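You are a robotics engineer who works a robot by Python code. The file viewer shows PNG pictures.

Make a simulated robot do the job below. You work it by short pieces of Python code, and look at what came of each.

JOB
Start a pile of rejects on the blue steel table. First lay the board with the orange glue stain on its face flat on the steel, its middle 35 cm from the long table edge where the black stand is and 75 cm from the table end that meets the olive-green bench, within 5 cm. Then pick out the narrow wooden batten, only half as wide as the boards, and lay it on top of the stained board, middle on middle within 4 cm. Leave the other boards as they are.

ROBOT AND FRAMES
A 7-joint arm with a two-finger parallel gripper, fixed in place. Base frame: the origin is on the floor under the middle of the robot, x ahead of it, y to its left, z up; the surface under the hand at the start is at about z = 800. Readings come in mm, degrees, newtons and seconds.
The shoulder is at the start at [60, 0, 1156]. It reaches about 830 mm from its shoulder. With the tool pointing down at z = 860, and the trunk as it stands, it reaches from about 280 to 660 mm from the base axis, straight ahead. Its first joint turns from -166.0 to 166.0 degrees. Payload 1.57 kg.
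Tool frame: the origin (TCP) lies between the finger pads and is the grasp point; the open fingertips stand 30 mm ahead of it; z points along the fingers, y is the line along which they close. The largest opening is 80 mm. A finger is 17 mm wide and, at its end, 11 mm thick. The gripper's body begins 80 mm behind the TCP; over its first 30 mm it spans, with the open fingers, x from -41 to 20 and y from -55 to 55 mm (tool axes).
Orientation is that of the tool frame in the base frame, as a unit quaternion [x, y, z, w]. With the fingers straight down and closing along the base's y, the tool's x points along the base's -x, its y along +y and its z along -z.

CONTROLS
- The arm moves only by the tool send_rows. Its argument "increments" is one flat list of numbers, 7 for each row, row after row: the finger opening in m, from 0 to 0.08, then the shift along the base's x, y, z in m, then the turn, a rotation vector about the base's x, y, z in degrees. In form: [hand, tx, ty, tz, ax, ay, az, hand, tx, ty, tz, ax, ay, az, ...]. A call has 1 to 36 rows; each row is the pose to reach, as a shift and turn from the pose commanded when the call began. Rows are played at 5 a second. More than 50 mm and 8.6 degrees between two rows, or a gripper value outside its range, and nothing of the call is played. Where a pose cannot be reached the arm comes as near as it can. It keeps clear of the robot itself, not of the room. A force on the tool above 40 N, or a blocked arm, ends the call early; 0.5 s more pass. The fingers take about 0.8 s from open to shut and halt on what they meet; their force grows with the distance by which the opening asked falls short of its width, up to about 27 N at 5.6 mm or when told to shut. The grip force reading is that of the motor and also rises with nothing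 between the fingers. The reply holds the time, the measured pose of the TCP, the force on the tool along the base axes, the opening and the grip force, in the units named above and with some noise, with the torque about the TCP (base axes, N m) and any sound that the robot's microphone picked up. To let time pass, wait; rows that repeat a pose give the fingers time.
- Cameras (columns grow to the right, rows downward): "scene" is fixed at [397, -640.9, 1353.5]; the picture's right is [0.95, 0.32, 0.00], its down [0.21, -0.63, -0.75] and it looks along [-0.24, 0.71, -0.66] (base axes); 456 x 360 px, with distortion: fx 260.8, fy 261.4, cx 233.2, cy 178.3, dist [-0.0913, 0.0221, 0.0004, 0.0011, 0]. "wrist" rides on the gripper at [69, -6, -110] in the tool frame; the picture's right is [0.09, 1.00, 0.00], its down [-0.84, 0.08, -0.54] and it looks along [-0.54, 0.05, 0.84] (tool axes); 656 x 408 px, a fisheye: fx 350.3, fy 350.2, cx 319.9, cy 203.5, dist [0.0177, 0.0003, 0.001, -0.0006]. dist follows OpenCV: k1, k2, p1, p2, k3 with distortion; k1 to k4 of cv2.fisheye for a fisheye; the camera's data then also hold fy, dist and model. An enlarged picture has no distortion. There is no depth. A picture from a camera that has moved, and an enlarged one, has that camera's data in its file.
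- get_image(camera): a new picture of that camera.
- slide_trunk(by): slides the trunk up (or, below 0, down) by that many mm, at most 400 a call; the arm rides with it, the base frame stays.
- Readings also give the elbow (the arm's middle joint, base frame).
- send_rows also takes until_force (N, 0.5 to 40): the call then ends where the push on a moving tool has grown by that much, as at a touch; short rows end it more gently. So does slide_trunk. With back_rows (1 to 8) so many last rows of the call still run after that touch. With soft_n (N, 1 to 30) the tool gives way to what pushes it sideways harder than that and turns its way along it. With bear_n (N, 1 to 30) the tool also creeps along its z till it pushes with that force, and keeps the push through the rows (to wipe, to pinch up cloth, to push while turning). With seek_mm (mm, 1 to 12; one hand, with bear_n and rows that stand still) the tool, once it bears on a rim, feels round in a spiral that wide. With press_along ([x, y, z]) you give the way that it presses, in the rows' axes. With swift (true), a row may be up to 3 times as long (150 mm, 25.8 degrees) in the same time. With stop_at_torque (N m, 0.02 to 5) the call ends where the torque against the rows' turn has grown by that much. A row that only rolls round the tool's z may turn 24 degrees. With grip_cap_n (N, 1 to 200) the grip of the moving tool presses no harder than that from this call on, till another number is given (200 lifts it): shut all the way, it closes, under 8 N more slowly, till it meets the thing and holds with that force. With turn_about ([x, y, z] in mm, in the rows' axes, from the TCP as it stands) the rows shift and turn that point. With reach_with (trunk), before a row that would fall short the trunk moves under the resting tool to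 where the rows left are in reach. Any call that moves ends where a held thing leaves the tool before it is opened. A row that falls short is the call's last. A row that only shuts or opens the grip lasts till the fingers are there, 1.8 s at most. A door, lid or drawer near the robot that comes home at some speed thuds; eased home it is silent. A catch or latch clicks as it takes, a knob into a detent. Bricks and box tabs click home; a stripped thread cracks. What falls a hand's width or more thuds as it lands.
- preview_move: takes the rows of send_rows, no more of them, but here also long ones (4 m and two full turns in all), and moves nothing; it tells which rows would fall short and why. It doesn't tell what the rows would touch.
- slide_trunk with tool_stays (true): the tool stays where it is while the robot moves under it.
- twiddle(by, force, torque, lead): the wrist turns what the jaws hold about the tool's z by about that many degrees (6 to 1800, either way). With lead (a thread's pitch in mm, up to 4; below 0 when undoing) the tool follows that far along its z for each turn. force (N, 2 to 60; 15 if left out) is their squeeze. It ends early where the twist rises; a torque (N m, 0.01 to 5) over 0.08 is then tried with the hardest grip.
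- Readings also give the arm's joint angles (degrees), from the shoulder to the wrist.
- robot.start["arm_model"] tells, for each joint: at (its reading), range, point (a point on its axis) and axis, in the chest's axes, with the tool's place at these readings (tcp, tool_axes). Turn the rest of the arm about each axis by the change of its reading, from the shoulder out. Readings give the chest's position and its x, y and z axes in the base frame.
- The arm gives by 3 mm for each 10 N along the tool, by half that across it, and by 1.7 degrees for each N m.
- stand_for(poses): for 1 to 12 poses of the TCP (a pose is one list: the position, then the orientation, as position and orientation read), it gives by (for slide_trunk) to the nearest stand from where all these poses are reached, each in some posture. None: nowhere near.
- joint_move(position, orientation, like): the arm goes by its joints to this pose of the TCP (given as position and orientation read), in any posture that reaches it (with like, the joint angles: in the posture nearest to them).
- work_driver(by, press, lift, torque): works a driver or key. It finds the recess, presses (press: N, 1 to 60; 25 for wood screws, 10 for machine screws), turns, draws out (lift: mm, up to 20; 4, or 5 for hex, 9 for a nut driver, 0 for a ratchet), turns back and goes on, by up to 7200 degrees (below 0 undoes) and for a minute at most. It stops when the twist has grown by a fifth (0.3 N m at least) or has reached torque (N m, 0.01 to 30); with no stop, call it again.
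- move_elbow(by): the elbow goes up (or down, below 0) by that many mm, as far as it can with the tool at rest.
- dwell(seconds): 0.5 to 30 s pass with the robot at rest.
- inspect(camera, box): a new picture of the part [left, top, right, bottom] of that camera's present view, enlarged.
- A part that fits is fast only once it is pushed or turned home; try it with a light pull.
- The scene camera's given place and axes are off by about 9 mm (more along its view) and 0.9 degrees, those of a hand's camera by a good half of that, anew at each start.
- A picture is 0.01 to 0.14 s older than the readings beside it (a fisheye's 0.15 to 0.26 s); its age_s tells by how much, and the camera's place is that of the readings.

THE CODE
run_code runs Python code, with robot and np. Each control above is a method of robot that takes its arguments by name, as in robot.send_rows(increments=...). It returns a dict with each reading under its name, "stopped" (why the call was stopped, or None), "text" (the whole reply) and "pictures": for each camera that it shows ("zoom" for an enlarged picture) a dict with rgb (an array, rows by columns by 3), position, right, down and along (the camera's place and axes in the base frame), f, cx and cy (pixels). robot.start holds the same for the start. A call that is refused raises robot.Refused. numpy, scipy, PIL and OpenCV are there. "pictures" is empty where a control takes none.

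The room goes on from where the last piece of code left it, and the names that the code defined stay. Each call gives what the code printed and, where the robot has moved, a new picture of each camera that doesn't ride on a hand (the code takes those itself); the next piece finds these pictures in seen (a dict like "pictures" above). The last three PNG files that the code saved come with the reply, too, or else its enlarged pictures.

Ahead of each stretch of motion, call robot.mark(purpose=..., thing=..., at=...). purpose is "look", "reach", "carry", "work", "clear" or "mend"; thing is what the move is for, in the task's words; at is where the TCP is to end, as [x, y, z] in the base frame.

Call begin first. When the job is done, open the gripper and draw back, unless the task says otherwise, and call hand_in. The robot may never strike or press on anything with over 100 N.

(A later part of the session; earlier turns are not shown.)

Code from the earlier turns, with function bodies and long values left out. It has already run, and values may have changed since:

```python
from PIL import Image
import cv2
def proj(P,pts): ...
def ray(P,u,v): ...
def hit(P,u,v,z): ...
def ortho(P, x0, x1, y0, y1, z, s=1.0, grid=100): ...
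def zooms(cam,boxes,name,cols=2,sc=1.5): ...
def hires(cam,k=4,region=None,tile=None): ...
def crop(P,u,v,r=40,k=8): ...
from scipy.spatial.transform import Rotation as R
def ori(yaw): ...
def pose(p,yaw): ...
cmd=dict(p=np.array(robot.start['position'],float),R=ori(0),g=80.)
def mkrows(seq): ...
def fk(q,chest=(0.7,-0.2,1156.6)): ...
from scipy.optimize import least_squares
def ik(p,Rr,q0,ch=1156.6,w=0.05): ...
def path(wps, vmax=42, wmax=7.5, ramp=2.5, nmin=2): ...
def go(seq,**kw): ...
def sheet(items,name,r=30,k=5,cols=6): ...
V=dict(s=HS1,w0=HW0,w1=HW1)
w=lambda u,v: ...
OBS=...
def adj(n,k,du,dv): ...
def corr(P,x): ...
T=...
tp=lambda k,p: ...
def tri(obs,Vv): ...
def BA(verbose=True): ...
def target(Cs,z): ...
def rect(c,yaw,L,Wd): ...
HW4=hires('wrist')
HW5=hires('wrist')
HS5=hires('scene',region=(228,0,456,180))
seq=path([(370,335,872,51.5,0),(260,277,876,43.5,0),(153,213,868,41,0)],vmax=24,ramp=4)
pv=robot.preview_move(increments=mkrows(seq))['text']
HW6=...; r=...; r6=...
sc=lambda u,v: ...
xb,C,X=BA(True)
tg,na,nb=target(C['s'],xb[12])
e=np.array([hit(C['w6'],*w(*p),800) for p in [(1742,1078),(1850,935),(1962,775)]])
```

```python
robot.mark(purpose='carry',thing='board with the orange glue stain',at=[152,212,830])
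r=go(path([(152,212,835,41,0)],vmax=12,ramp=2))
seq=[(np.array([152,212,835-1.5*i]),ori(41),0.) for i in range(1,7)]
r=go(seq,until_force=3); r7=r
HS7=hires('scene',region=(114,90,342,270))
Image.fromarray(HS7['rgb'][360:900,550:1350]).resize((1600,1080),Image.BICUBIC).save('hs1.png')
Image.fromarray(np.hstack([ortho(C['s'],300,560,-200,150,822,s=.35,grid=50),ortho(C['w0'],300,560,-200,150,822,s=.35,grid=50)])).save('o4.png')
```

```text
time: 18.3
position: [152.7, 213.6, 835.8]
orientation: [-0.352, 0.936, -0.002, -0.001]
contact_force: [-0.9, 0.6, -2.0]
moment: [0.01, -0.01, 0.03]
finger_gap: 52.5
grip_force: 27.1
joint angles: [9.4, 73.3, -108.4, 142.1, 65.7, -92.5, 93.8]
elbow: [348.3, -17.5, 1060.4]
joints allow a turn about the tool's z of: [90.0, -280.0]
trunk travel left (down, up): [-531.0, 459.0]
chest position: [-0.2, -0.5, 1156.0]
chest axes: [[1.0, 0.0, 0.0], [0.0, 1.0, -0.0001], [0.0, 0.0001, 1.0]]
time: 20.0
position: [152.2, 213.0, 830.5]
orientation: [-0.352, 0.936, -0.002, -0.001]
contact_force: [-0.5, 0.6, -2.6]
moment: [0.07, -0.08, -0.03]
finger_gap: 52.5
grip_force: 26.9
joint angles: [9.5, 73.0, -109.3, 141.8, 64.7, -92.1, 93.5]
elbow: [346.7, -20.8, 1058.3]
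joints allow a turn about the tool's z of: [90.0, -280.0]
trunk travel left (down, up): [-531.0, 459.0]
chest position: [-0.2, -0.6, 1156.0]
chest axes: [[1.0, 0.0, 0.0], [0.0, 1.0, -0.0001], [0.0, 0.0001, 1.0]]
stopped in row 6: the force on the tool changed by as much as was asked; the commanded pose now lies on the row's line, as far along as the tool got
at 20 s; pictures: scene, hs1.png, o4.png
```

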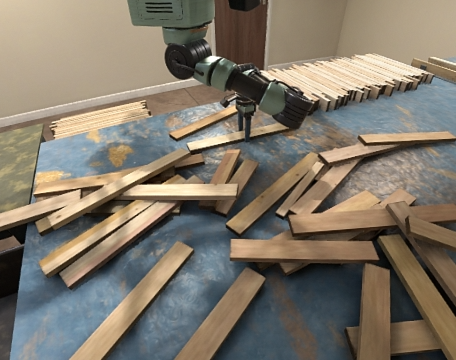

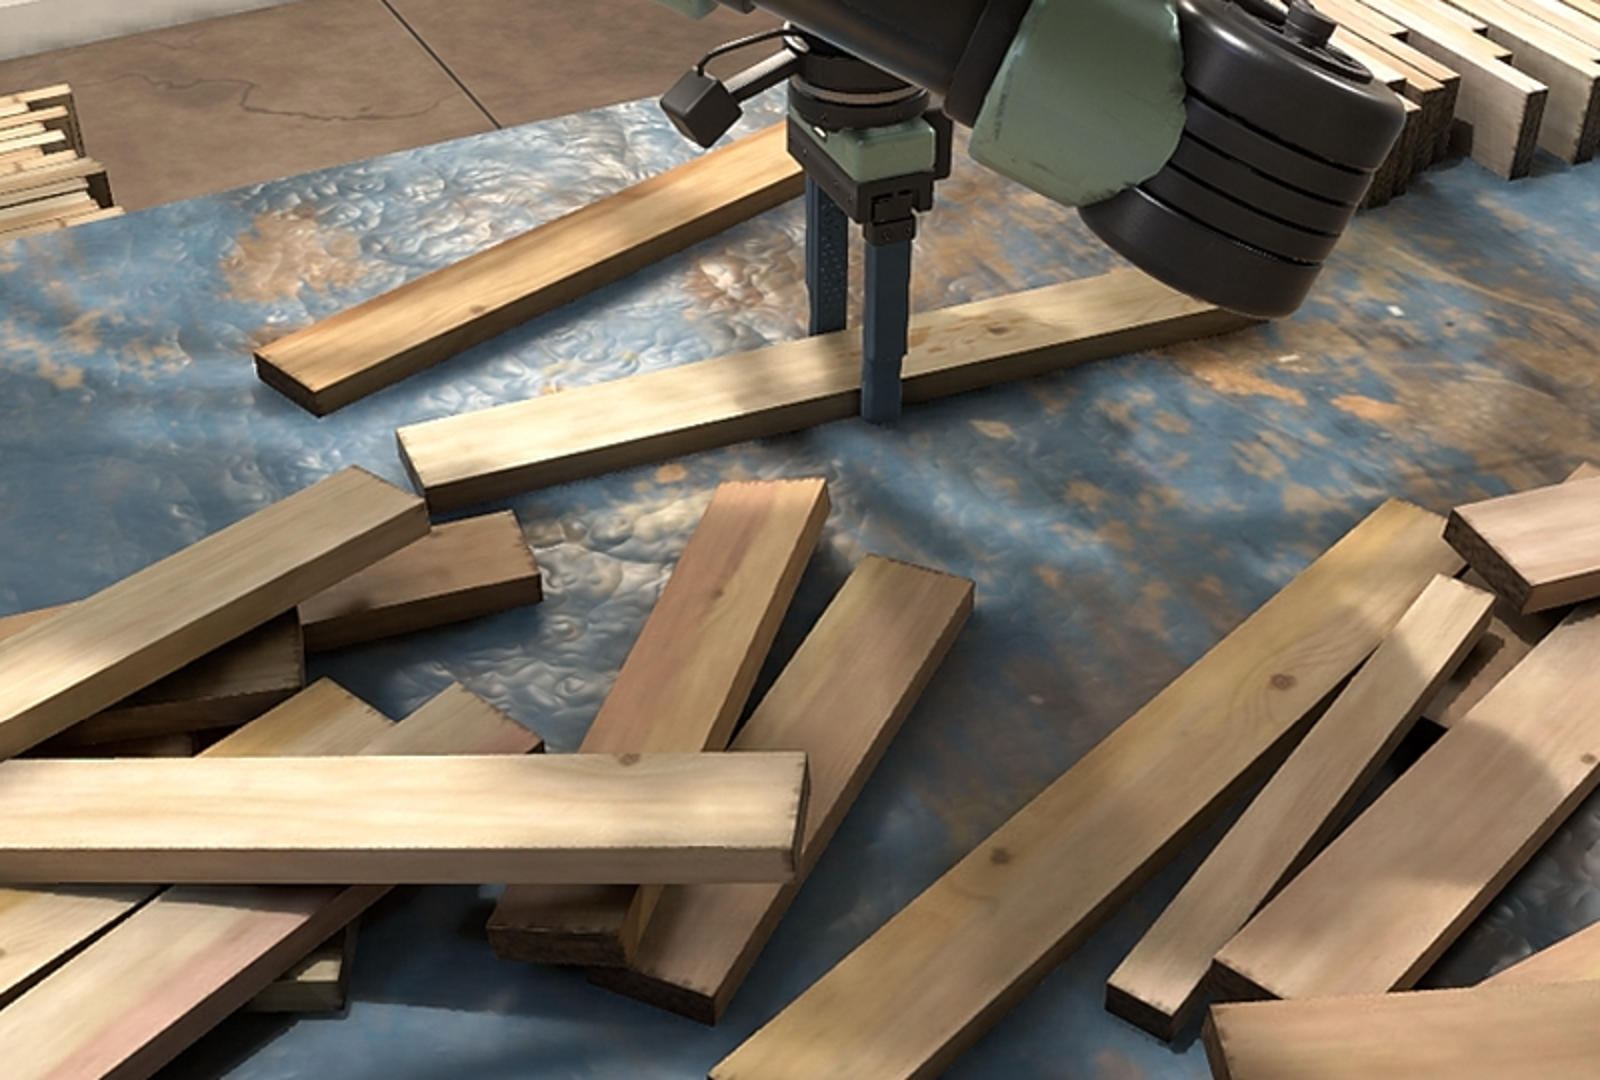

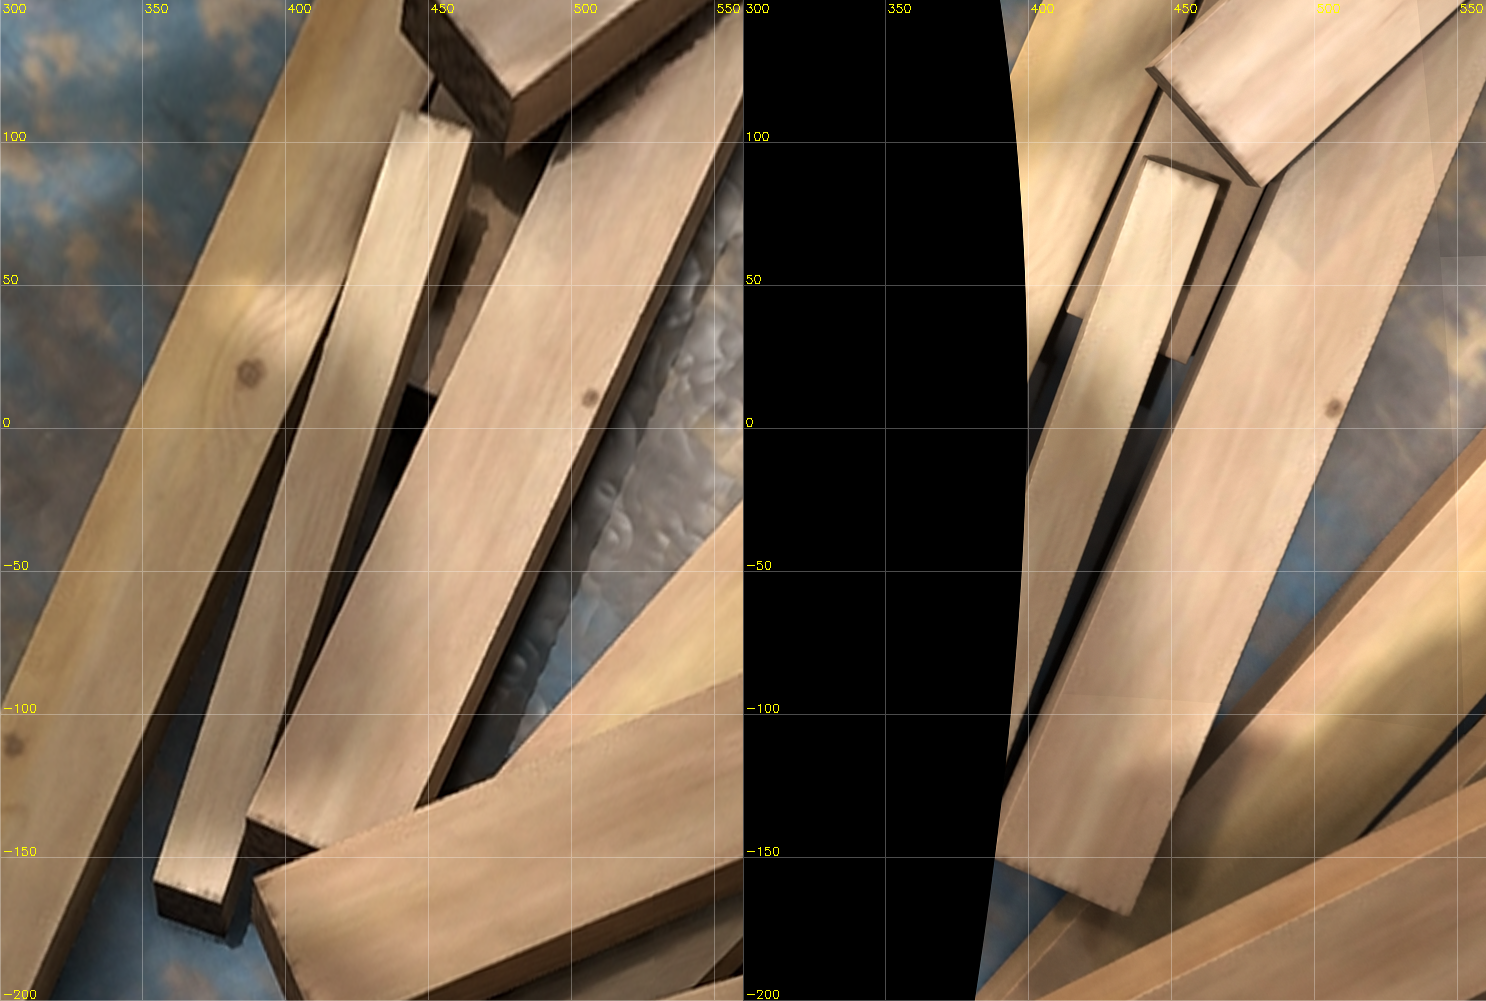

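```python
cmd['R']=ori(41)
robot.mark(purpose='clear',thing='board with the orange glue stain',at=[156,212,875])
p0=cmd['p'].copy(); cmd['g']=72.
seq=[(p0,ori(41),72.)]+path([(155,212,872,41,72),(215,188,897,46,64),(370,30,897,66,36),(409,-32,880,70.5,31)],vmax=40,ramp=2.5)
pv=robot.preview_move(increments=mkrows(seq))['text']; print(len(seq),pv)
for s in seq: print(s[0].round(),round(s[2]))
if pv.startswith('every'):
    r=go(seq[:1])
    robot.mark(purpose='reach',thing='narrow wooden batten',at=[409,-32,880])
    r=go(seq[1:]); r8=r
    HS8=hires('scene'); HW8=hires('wrist')
    Image.fromarray(HS8['rgb'][360:1000,700:1500]).resize((1600,1280),Image.BICUBIC).save('hs1.png')
    Image.fromarray(HW8['rgb']).resize((1968,1224),Image.LANCZOS).save('hw1.png')
```

```text
14 every row is in reach
[152. 213. 830.] 72
[152. 213. 838.] 72
[154. 213. 862.] 72
[176. 205. 888.] 69
[211. 190. 897.] 65
[243. 169. 897.] 59
[273. 144. 897.] 54
[300. 116. 897.] 49
[326.  87. 897.] 44
[350.  56. 897.] 39
[373.  25. 897.] 36
[394.  -6. 889.] 33
[405. -26. 882.] 31
[409. -32. 880.] 31
time: 20.5
position: [153.5, 211.1, 830.2]
orientation: [-0.352, 0.936, -0.001, -0.001]
contact_force: [0.9, -0.3, -0.2]
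mean force: [-0.21, -0.19, -0.71]
moment: [-0.02, -0.05, -0.01]
finger_gap: 71.6
grip_force: 0.1
joint angles: [9.6, 73.0, -109.4, 142.0, 64.6, -92.1, 93.7]
elbow: [346.7, -20.8, 1058.3]
joints allow a turn about the tool's z of: [90.0, -280.0]
trunk travel left (down, up): [-531.0, 459.0]
chest position: [-0.2, -0.6, 1156.1]
chest axes: [[1.0, 0.0, 0.0], [0.0, 1.0, 0.0], [0.0, 0.0, 1.0]]
time: 23.5
position: [411.1, -32.6, 879.7]
orientation: [-0.575, 0.818, 0.0, -0.001]
contact_force: [-0.6, 0.8, -0.7]
moment: [0.01, -0.03, -0.01]
finger_gap: 32.5
grip_force: 0.0
joint angles: [65.1, 85.8, -96.8, 119.1, 83.0, -86.3, -15.8]
elbow: [213.4, -258.0, 1128.1]
joints allow a turn about the tool's z of: [190.0, -150.0]
trunk travel left (down, up): [-531.0, 459.0]
chest position: [-0.2, -0.6, 1155.3]
chest axes: [[1.0, 0.0, 0.0], [0.0, 1.0, 0.0], [0.0, 0.0, 1.0]]
at 24 s; pictures: scene, hs1.png, hw1.png
```

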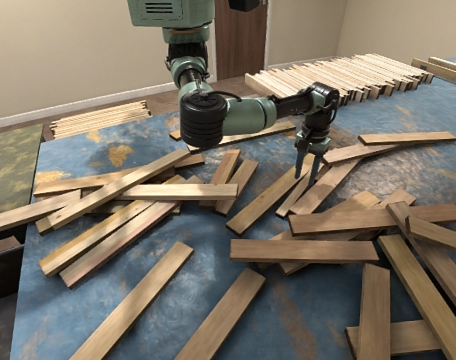

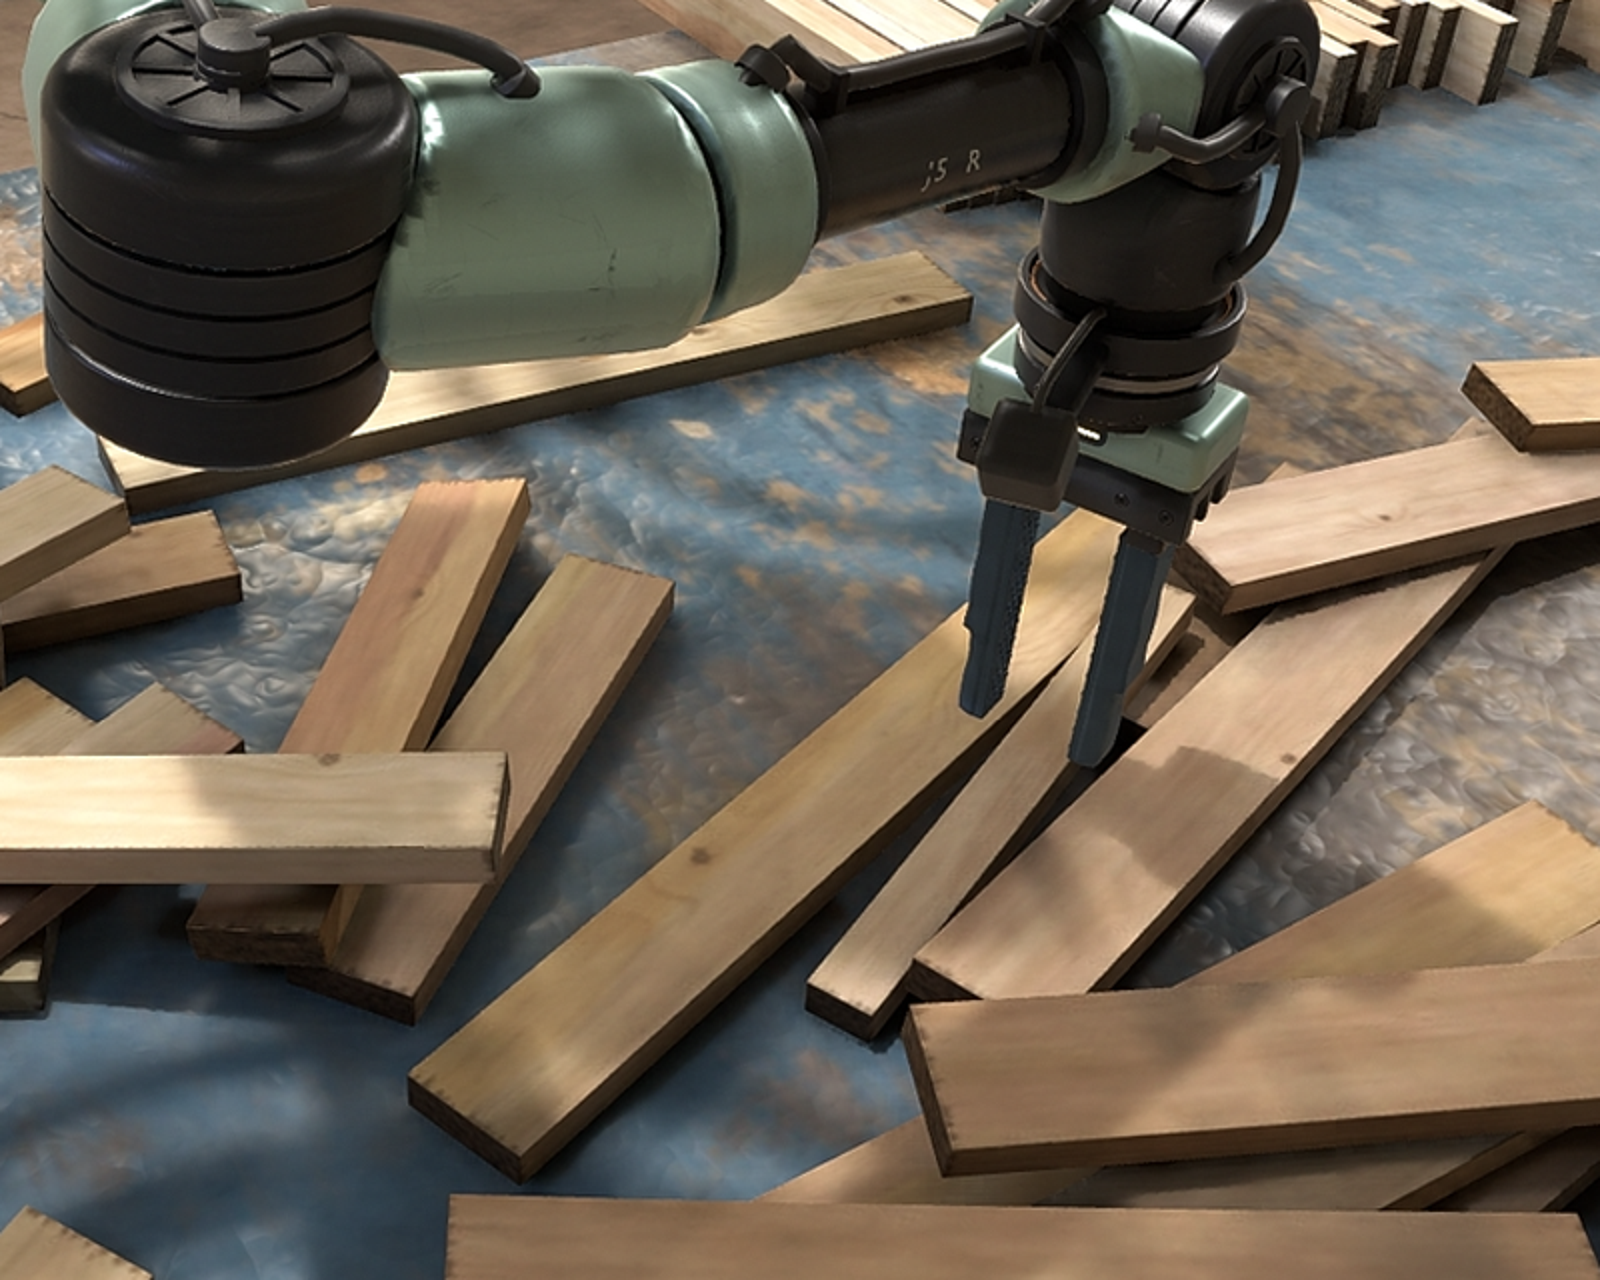

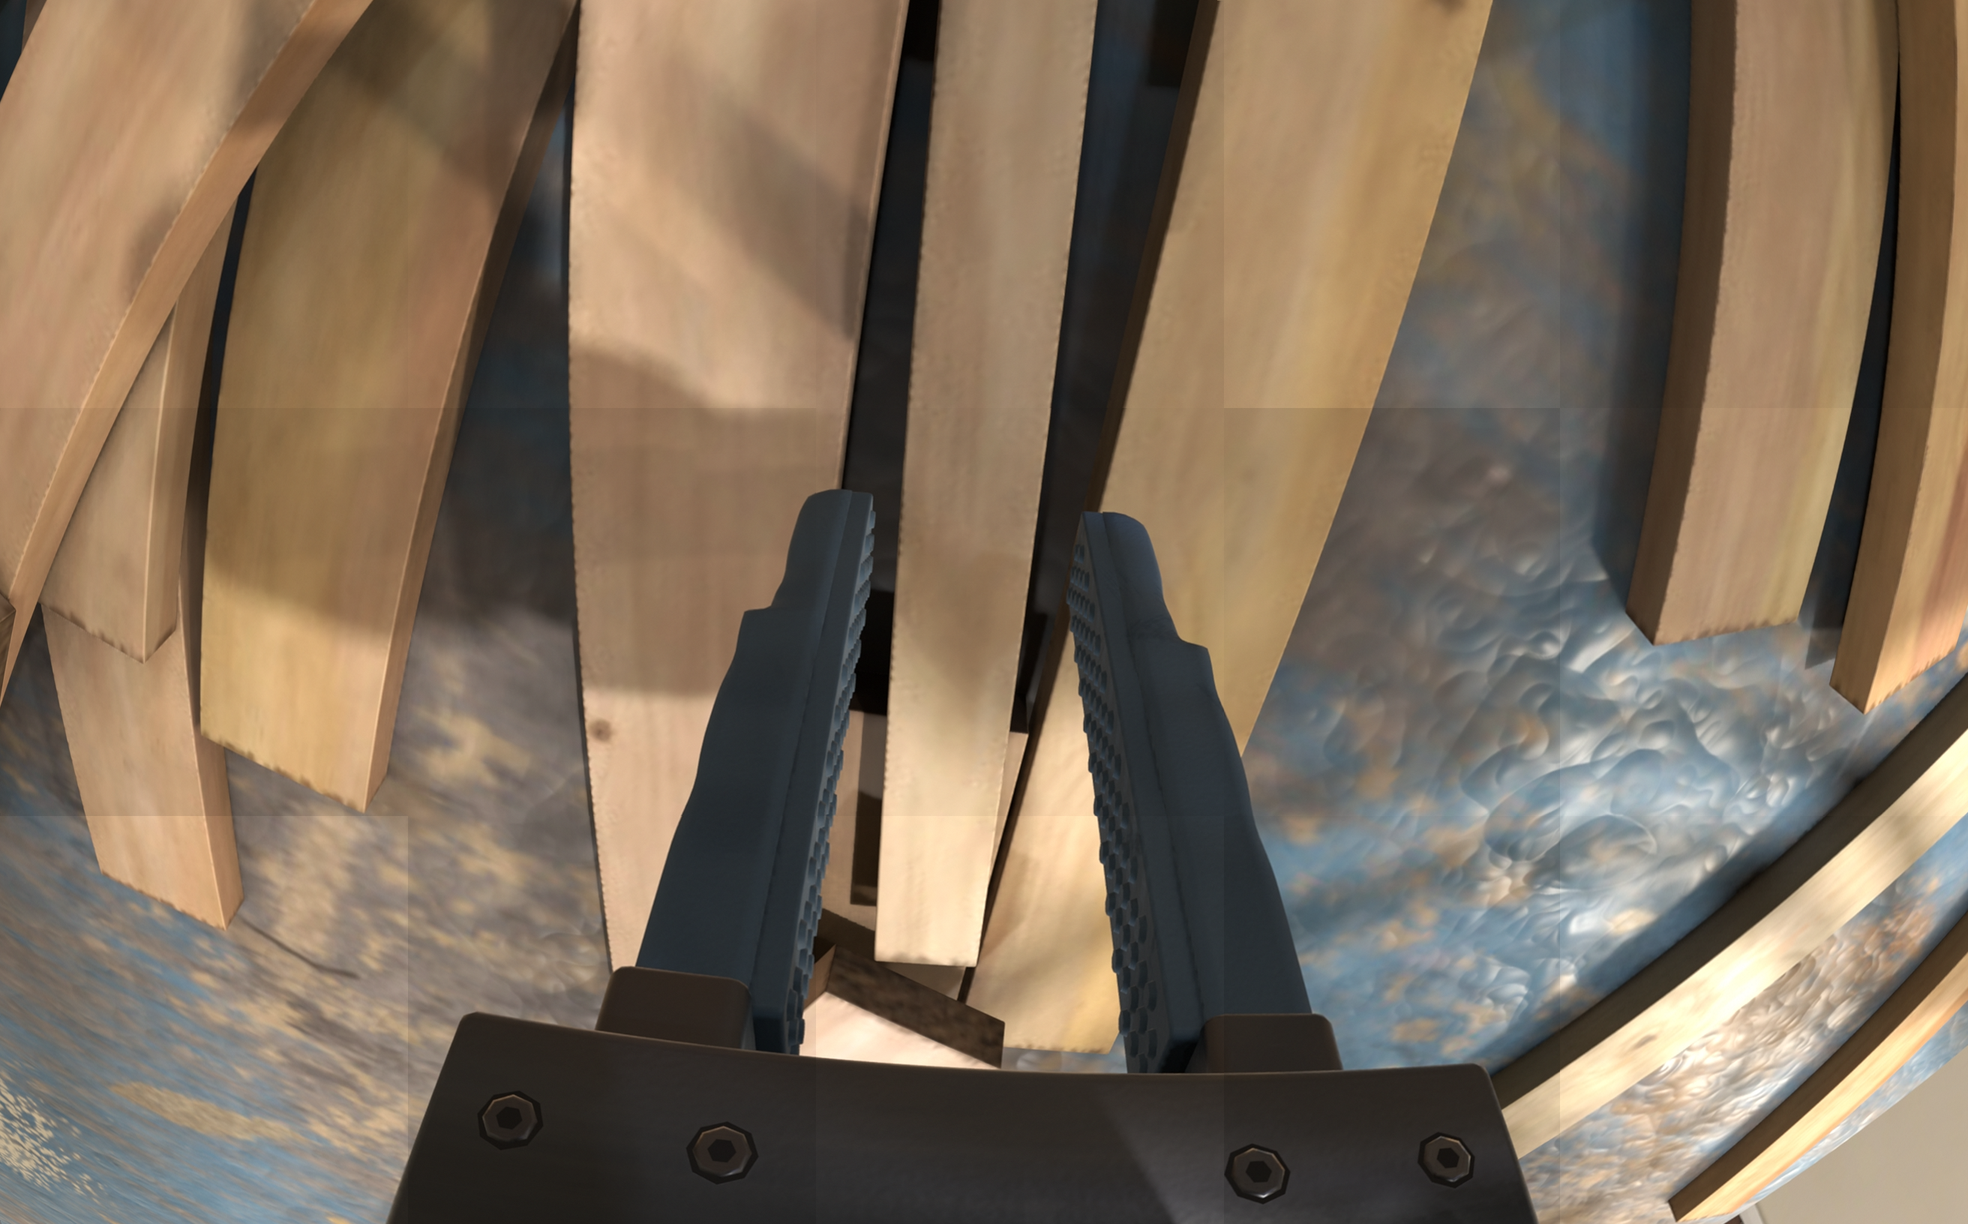

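```python
T['w8']=(np.array(r8['position']),R.from_quat(r8['orientation']))
ob={'n_fl':w(978,966),'n_fr':w(875,961),'o_k2':w(600,731),'o_e':w(224,930),'o_f':w(100,871),'o_m3':w(1654,645),'o_m2':w(1798,621),'o_m1':w(1866,713),'b_y':w(1111,1052),'b_l1':w(1679,1221)}
def f(x): 
    Cw=corr(HW8,xb[6:12]+x); return np.concatenate([(proj(Cw,X[n])-uv) for n,uv in ob.items()]+[x[3:]*5,x[:3]*.3])
print(f(np.zeros(6))[:20].round(1))
s=least_squares(f,np.zeros(6),loss='soft_l1',f_scale=2); print(s.x.round(2),s.fun[:20].round(1))
tool=lambda p:T['w8'][1].inv().apply(np.array(p)-T['w8'][0])
for Cw in [corr(HW8,xb[6:12]),corr(HW8,xb[6:12]+s.x)]:
    print('---')
    for lab,p,z in [('tipL in',(871,494),849.7),('tipL out',(806,505),852),('tipR in',(1086,512),849.7),('tipR out',(1148,530),852),
      ('bat L',(915,300),821),('bat R',(1061,300),821),('bat L',(906,440),823),('bat R',(1046,450),823),('bat L',(897,560),825),('bat R',(1032,570),825),
      ('pink',(861,300),823),('pink',(844,435),823),('pink',(838,485),823),('yel',(1146,300),812),('yel',(1114,450),812),('yel',(1102,505),812),('yel',(1040,780),812)]:
        h=hit(Cw,*w(*p),z); print(lab,h.round(1),tool(h).round(1))
Image.fromarray(ortho(Cw,330,500,-110,60,823,s=.15,grid=10)).save('o4.png')
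sc2=lambda u,v:(700+(u+.5)/2-.5,360+(v+.5)/2-.5)
print([hit(C['s'],*sc2(*p),811.6).round(1) for p in [(807,982),(872,1016),(917,251),(972,295),(98,430),(125,490)]])
```

```text
[ 7.6  5.4 10.1  6.1 17.1  9.9 10.5  3.  12.1  5.7 11.3 10.9  3.2  8.6
  5.  11.   0.9  4.2  2.   5.7]
[ 0.98  1.64  1.4  -0.04  0.23  0.11] [-1.8 -1.2 -0.2 -0.3  3.6  1.3 -0.6 -0.4  0.8  2.4  6.2 -0.1 -1.1 -2.3
  1.5  1.  -6.3 -0.8 -0.8  1.1]
---
tipL in [423.9 -47.2 849.7] [  9.3 -17.   30. ]
tipL out [434.1 -49.  852. ] [  7.6 -27.2  27.7]
tipR in [390.9 -35.5 849.7] [ 9.5 18.  30. ]
tipR out [381.6 -31.1 852. ] [ 8.5 28.2 27.7]
bat L [411.9 -69.1 821. ] [ 34.  -13.2  58.7]
bat R [387.  -62.9 821. ] [36.5 12.4 58.8]
bat L [420.5 -44.2 823. ] [  7.7 -12.8  56.7]
bat R [395.9 -35.9 823. ] [ 8.2 13.2 56.7]
bat L [428.8 -21.1 825. ] [-16.9 -12.8  54.7]
bat R [403.9 -12.5 825. ] [-16.5  13.5  54.7]
pink [420.8 -72.1 823. ] [ 33.8 -22.5  56.7]
pink [431.3 -48.1 823. ] [  7.7 -24.3  56.7]
pink [435.5 -38.6 823. ] [ -2.7 -25.   56.7]
yel [371.4 -56.7 812. ] [36.  29.1 67.8]
yel [383.2 -27.8 812. ] [ 4.9 27.8 67.7]
yel [387.8 -16.4 812. ] [-7.5 27.3 67.7]
yel [415.6  52.8 812. ] [-82.   24.7  67.6]
---
tipL in [422.7 -44.7 849.7] [  7.4 -15.1  30. ]
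tipL out [432.9 -46.6 852. ] [  5.7 -25.3  27.7]
tipR in [389.8 -33.  849.7] [ 7.6 19.9 30. ]
tipR out [380.6 -28.6 852. ] [ 6.5 30.1 27.7]
bat L [410.7 -66.5 821. ] [ 32.  -11.2  58.7]
bat R [385.8 -60.3 821. ] [34.5 14.4 58.8]
bat L [419.2 -41.7 823. ] [  5.7 -10.8  56.7]
bat R [394.7 -33.4 823. ] [ 6.2 15.1 56.7]
bat L [427.5 -18.6 825. ] [-18.8 -10.8  54.7]
bat R [402.7 -10.  825. ] [-18.5  15.5  54.7]
pink [419.5 -69.5 823. ] [ 31.8 -20.5  56.7]
pink [430.  -45.6 823. ] [  5.7 -22.3  56.7]
pink [434.2 -36.1 823. ] [ -4.6 -23.   56.7]
yel [370.2 -54.1 812. ] [34.  31.2 67.8]
yel [381.9 -25.3 812. ] [ 2.9 29.9 67.7]
yel [386.5 -13.8 812. ] [-9.5 29.4 67.7]
yel [414.3  55.4 812. ] [-84.   26.7  67.6]
[array([ 352.7, -148.7,  811.6]), array([ 377. , -156.9,  811.6]), array([303.5, 381.7, 811.6]), array([338.4, 343.9, 811.6]), array([-36.3,  87.1, 811.6]), array([ -2.1,  46.1, 811.6])]
at 24 s; pictures: o4.png
```

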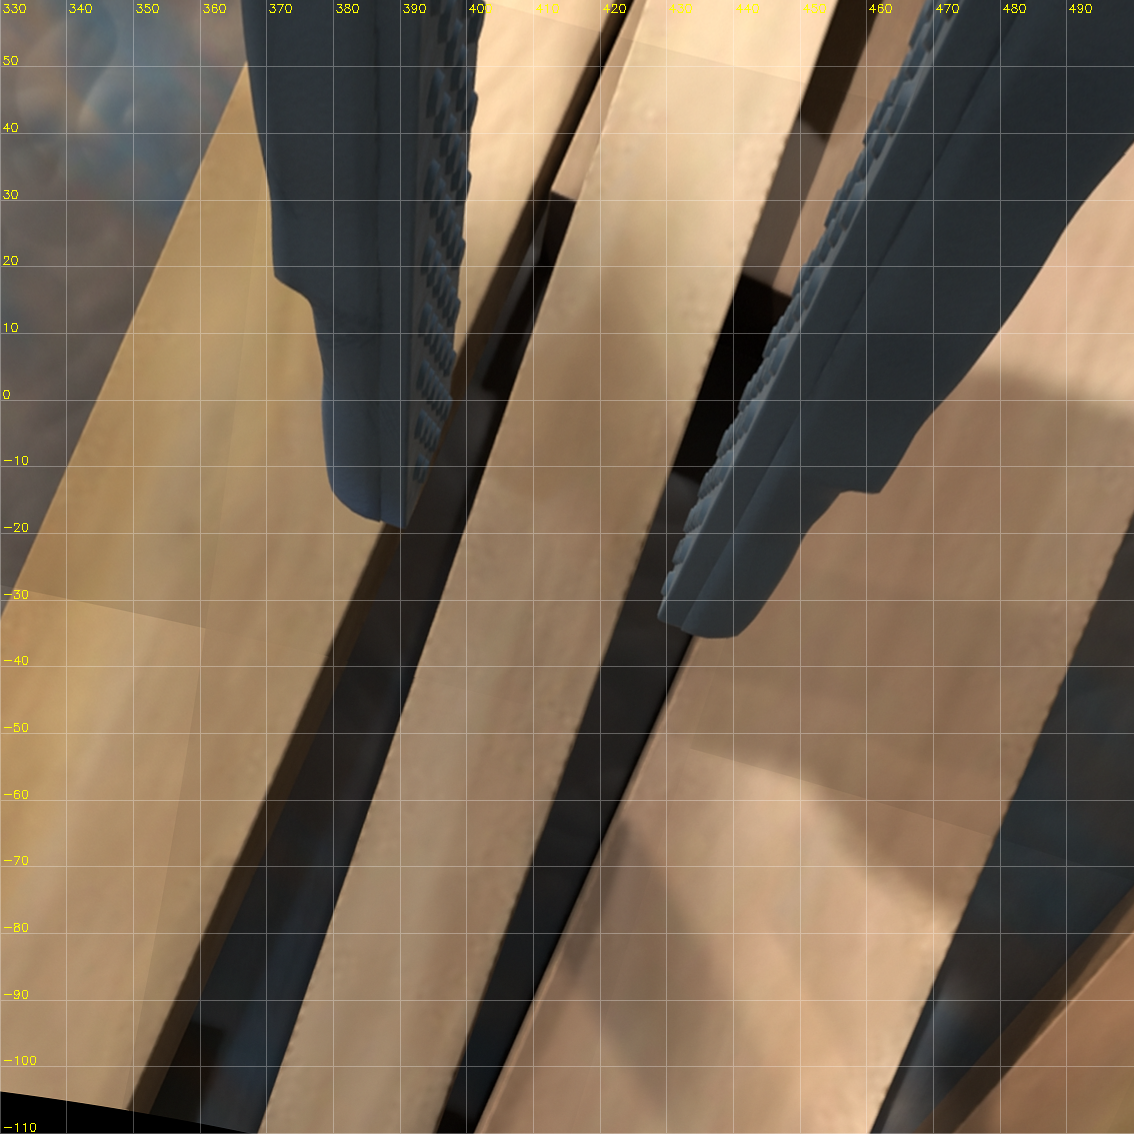

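```python
r=robot.dwell(seconds=0.5); print(r['text']); r8=r
HW8=hires('wrist'); T['w8']=(np.array(r8['position']),R.from_quat(r8['orientation']))
Cw=corr(HW8,xb[6:12])
def toolortho(Cw,Tp,zf,x0=-70,x1=40,y0=-45,y1=45,s=.1):
    Xs,Ys=np.meshgrid(np.arange(x1,x0,-s),np.arange(y0,y1,s),indexing='ij')
    P=Tp[0]+Tp[1].apply(np.stack([Xs,Ys,Tp[0][2]-zf(Xs)],-1).reshape(-1,3)).reshape(*Xs.shape,3)
    uv=proj(Cw,P).astype(np.float32); im=cv2.remap(Cw['rgb'],uv[...,0],uv[...,1],cv2.INTER_CUBIC)
    im=(255*(im/255.)**.7).astype(np.uint8); o=im.copy()
    for y in range(y0,y1,5): cv2.line(o,(int(round((y-y0)/s)),0),(int(round((y-y0)/s)),im.shape[0]),(0,255,0),1)
    for x in range(x0,x1,10): cv2.line(o,(0,int(round((x1-x)/s))),(im.shape[1],int(round((x1-x)/s))),(0,255,0),1)
    im=cv2.addWeighted(im,.7,o,.3,0)
    for y in range(y0,y1,5): cv2.putText(im,str(y),(int((y-y0)/s)+2,12),0,.4,(255,0,0),1)
    for x in range(x0,x1,10): cv2.putText(im,str(x),(2,int((x1-x)/s)-2),0,.4,(255,0,0),1)
    return im
Image.fromarray(np.hstack([toolortho(Cw,T['w8'],lambda x:823.5-x*.085),toolortho(Cw,T['w8'],lambda x:x*0+T['w8'][0][2]-30)])).save('o4.png')
print([(proj(Cw,X[n])).round(1) for n in ['n_fl','n_fr']])
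sheet([(n,HW8,proj(Cw,X[n])) for n in ob],'sh.png',r=25,k=5,cols=5)
```

```text
time: 24.0
position: [410.9, -32.1, 879.8]
orientation: [-0.575, 0.818, -0.001, -0.001]
contact_force: [0.0, 0.2, 0.0]
mean force: [0.0, -0.24, 0.15]
moment: [-0.01, 0.01, 0.01]
finger_gap: 32.5
grip_force: 0.0
joint angles: [65.0, 85.8, -96.8, 119.2, 82.9, -86.3, -15.6]
elbow: [211.9, -258.1, 1130.9]
trunk travel left (down, up): [-531.0, 459.0]
chest position: [-0.2, -0.6, 1155.3]
chest axes: [[1.0, 0.0, 0.0], [0.0, 1.0, 0.0], [0.0, 0.0, 1.0]]
[array([1307.4, 1286. ]), array([1172. , 1279.9])]
at 24 s; pictures: scene, o4.png, sh.png
```

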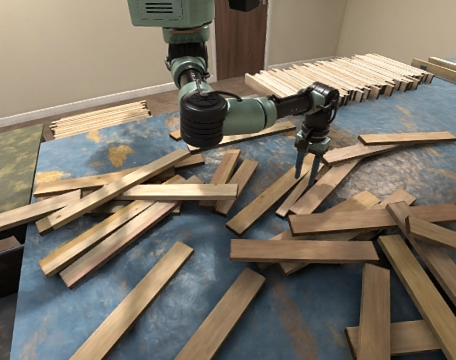

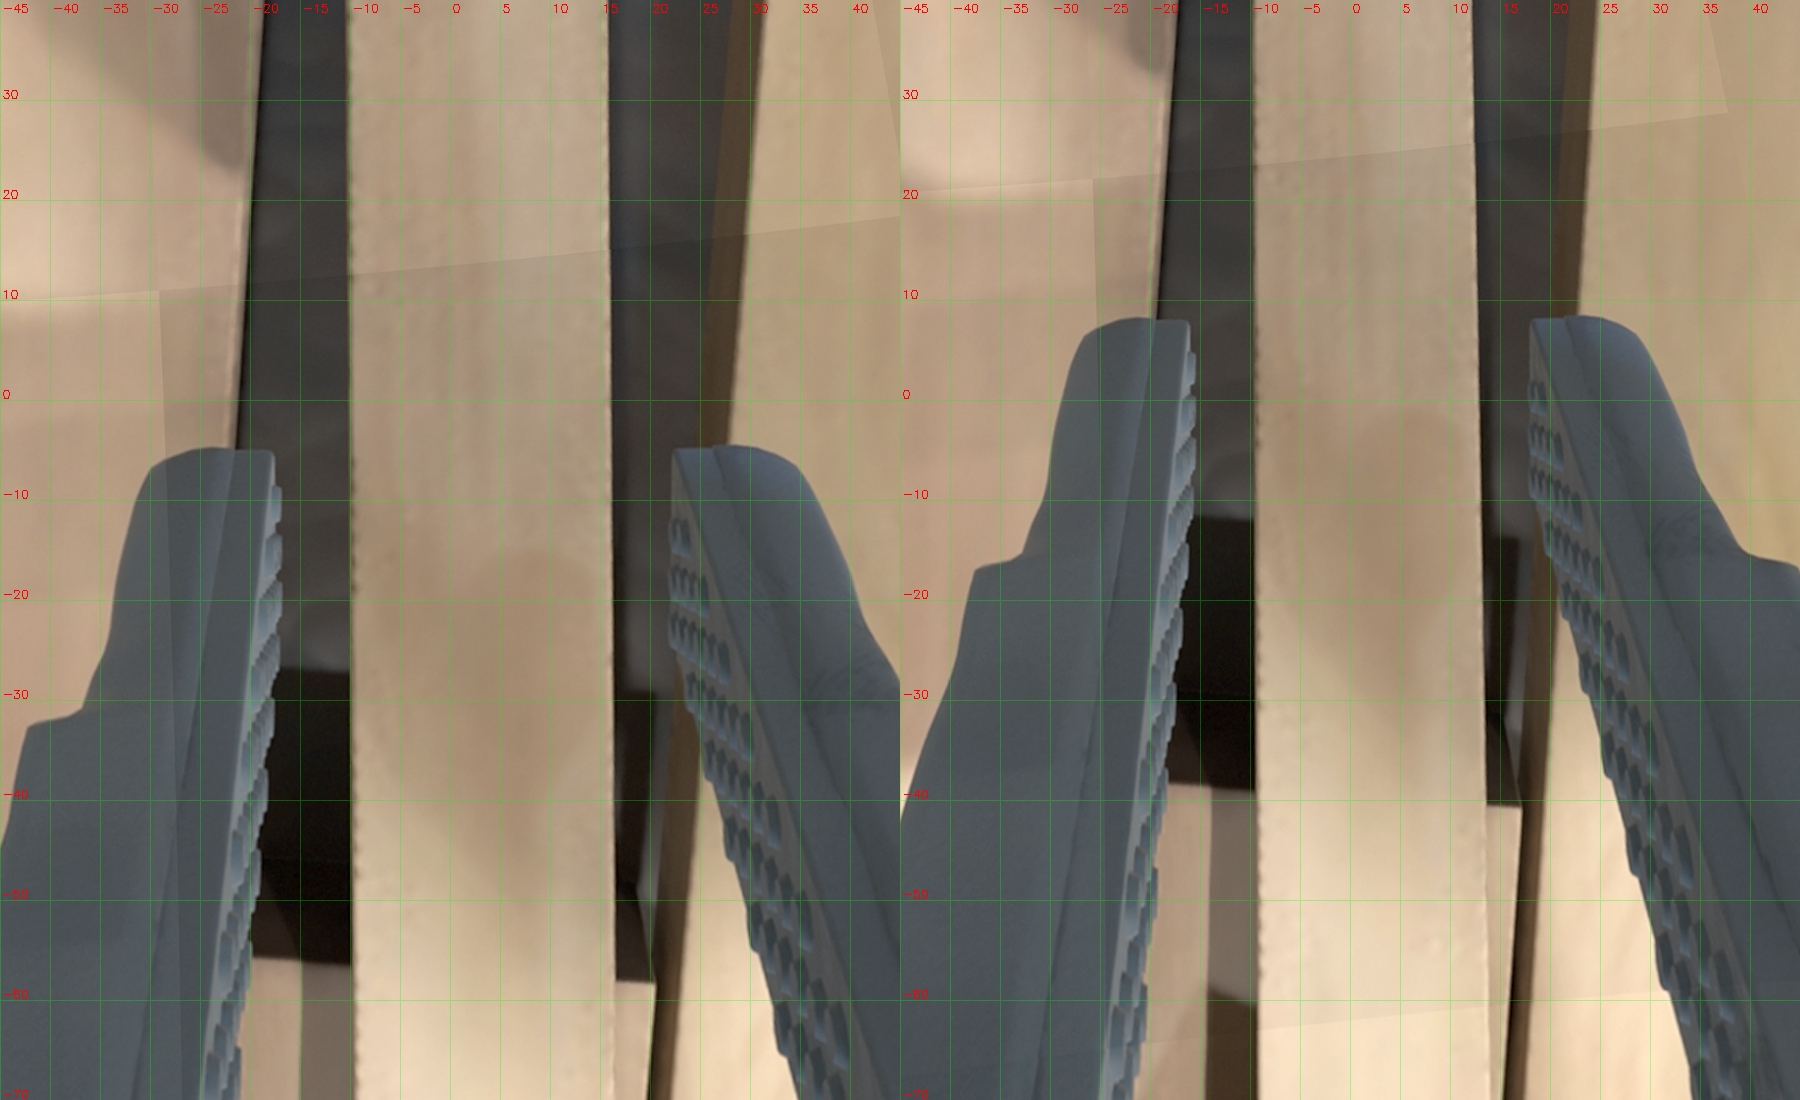

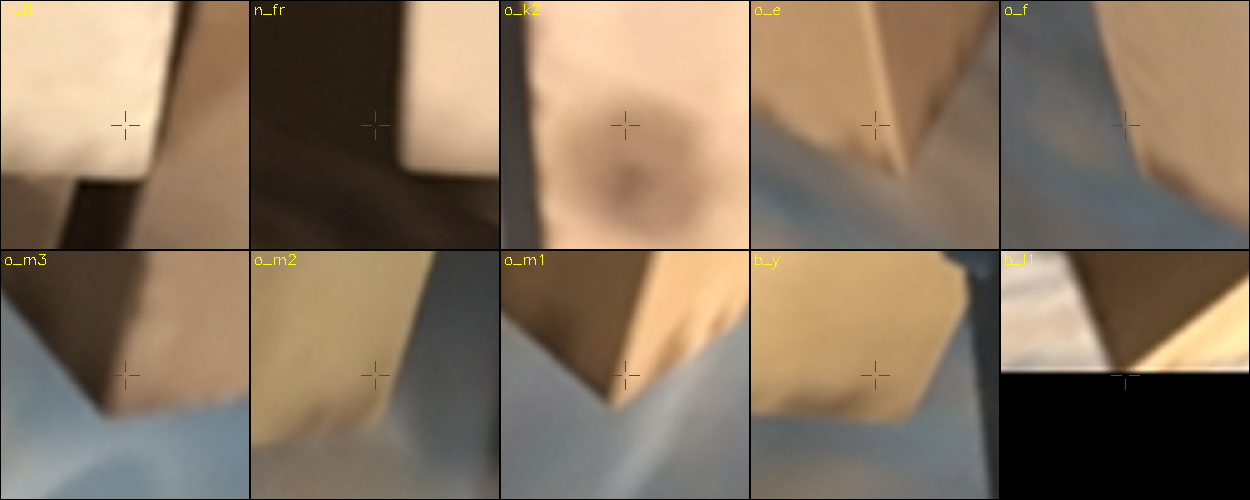

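```python
from scipy.spatial.transform import Slerp
pm,Rm=T['w8']; cmd.update(p=pm.copy(),R=Rm)
yawb=70.6; ub=np.array([np.cos(np.radians(yawb)),np.sin(np.radians(yawb)),0]); vb=np.array([-ub[1],ub[0],0])
Rg=R.from_rotvec(-vb*np.radians(4.9))*ori(yawb); zg=Rg.apply([0,0,1]); print(zg,zg@ub)
tip=pm+Rm.apply([-31,4.0,55]); tip[2]=816
pg=tip-30*zg; pa=pg-19*zg; print(pg,pa)
sl=Slerp([0,1],R.concatenate([Rm,Rg]))
seq=[(pm+(pa-pm)*t,sl(t),31.) for t in [.2,.6,.9,1,1]]
robot.mark(purpose='reach',thing='narrow wooden batten',at=pg.round(1).tolist())
r=go(seq); r9=r
HW9=hires('wrist'); T['w9']=(np.array(r['position']),R.from_quat(r['orientation']))
Cw=corr(HW9,xb[6:12])
Image.fromarray(np.hstack([toolortho(Cw,T['w9'],lambda x:x*0+T['w9'][0][2]-38.5),toolortho(Cw,T['w9'],lambda x:x*0+T['w9'][0][2]-30)])).save('o4.png')
HS9=hires('scene',region=(228,90,456,270))
Image.fromarray(crop(HS9,1225,730,r=120,k=5)).save('hs1.png')
```

```text
[ 0.02837218  0.08056718 -0.9963453 ] 0.08541692313736747
[416.75443524  -4.1470492  845.89035889] [416.21536378  -5.67782556 864.82091951]
time: 25.2
position: [415.2, -6.3, 863.7]
orientation: [-0.579, 0.814, 0.023, 0.034]
contact_force: [0.1, 0.8, -0.4]
moment: [-0.02, -0.01, -0.03]
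finger_gap: 32.5
grip_force: 0.0
joint angles: [64.3, 82.0, -97.8, 119.2, 80.4, -82.5, -15.3]
elbow: [220.4, -253.4, 1106.7]
joints allow a turn about the tool's z of: [200.0, -150.0]
trunk travel left (down, up): [-531.0, 459.0]
chest position: [-0.2, -0.6, 1155.3]
chest axes: [[1.0, 0.0, 0.0], [0.0, 1.0, 0.0], [0.0, 0.0, 1.0]]
at 25 s; pictures: scene, o4.png, hs1.png
```

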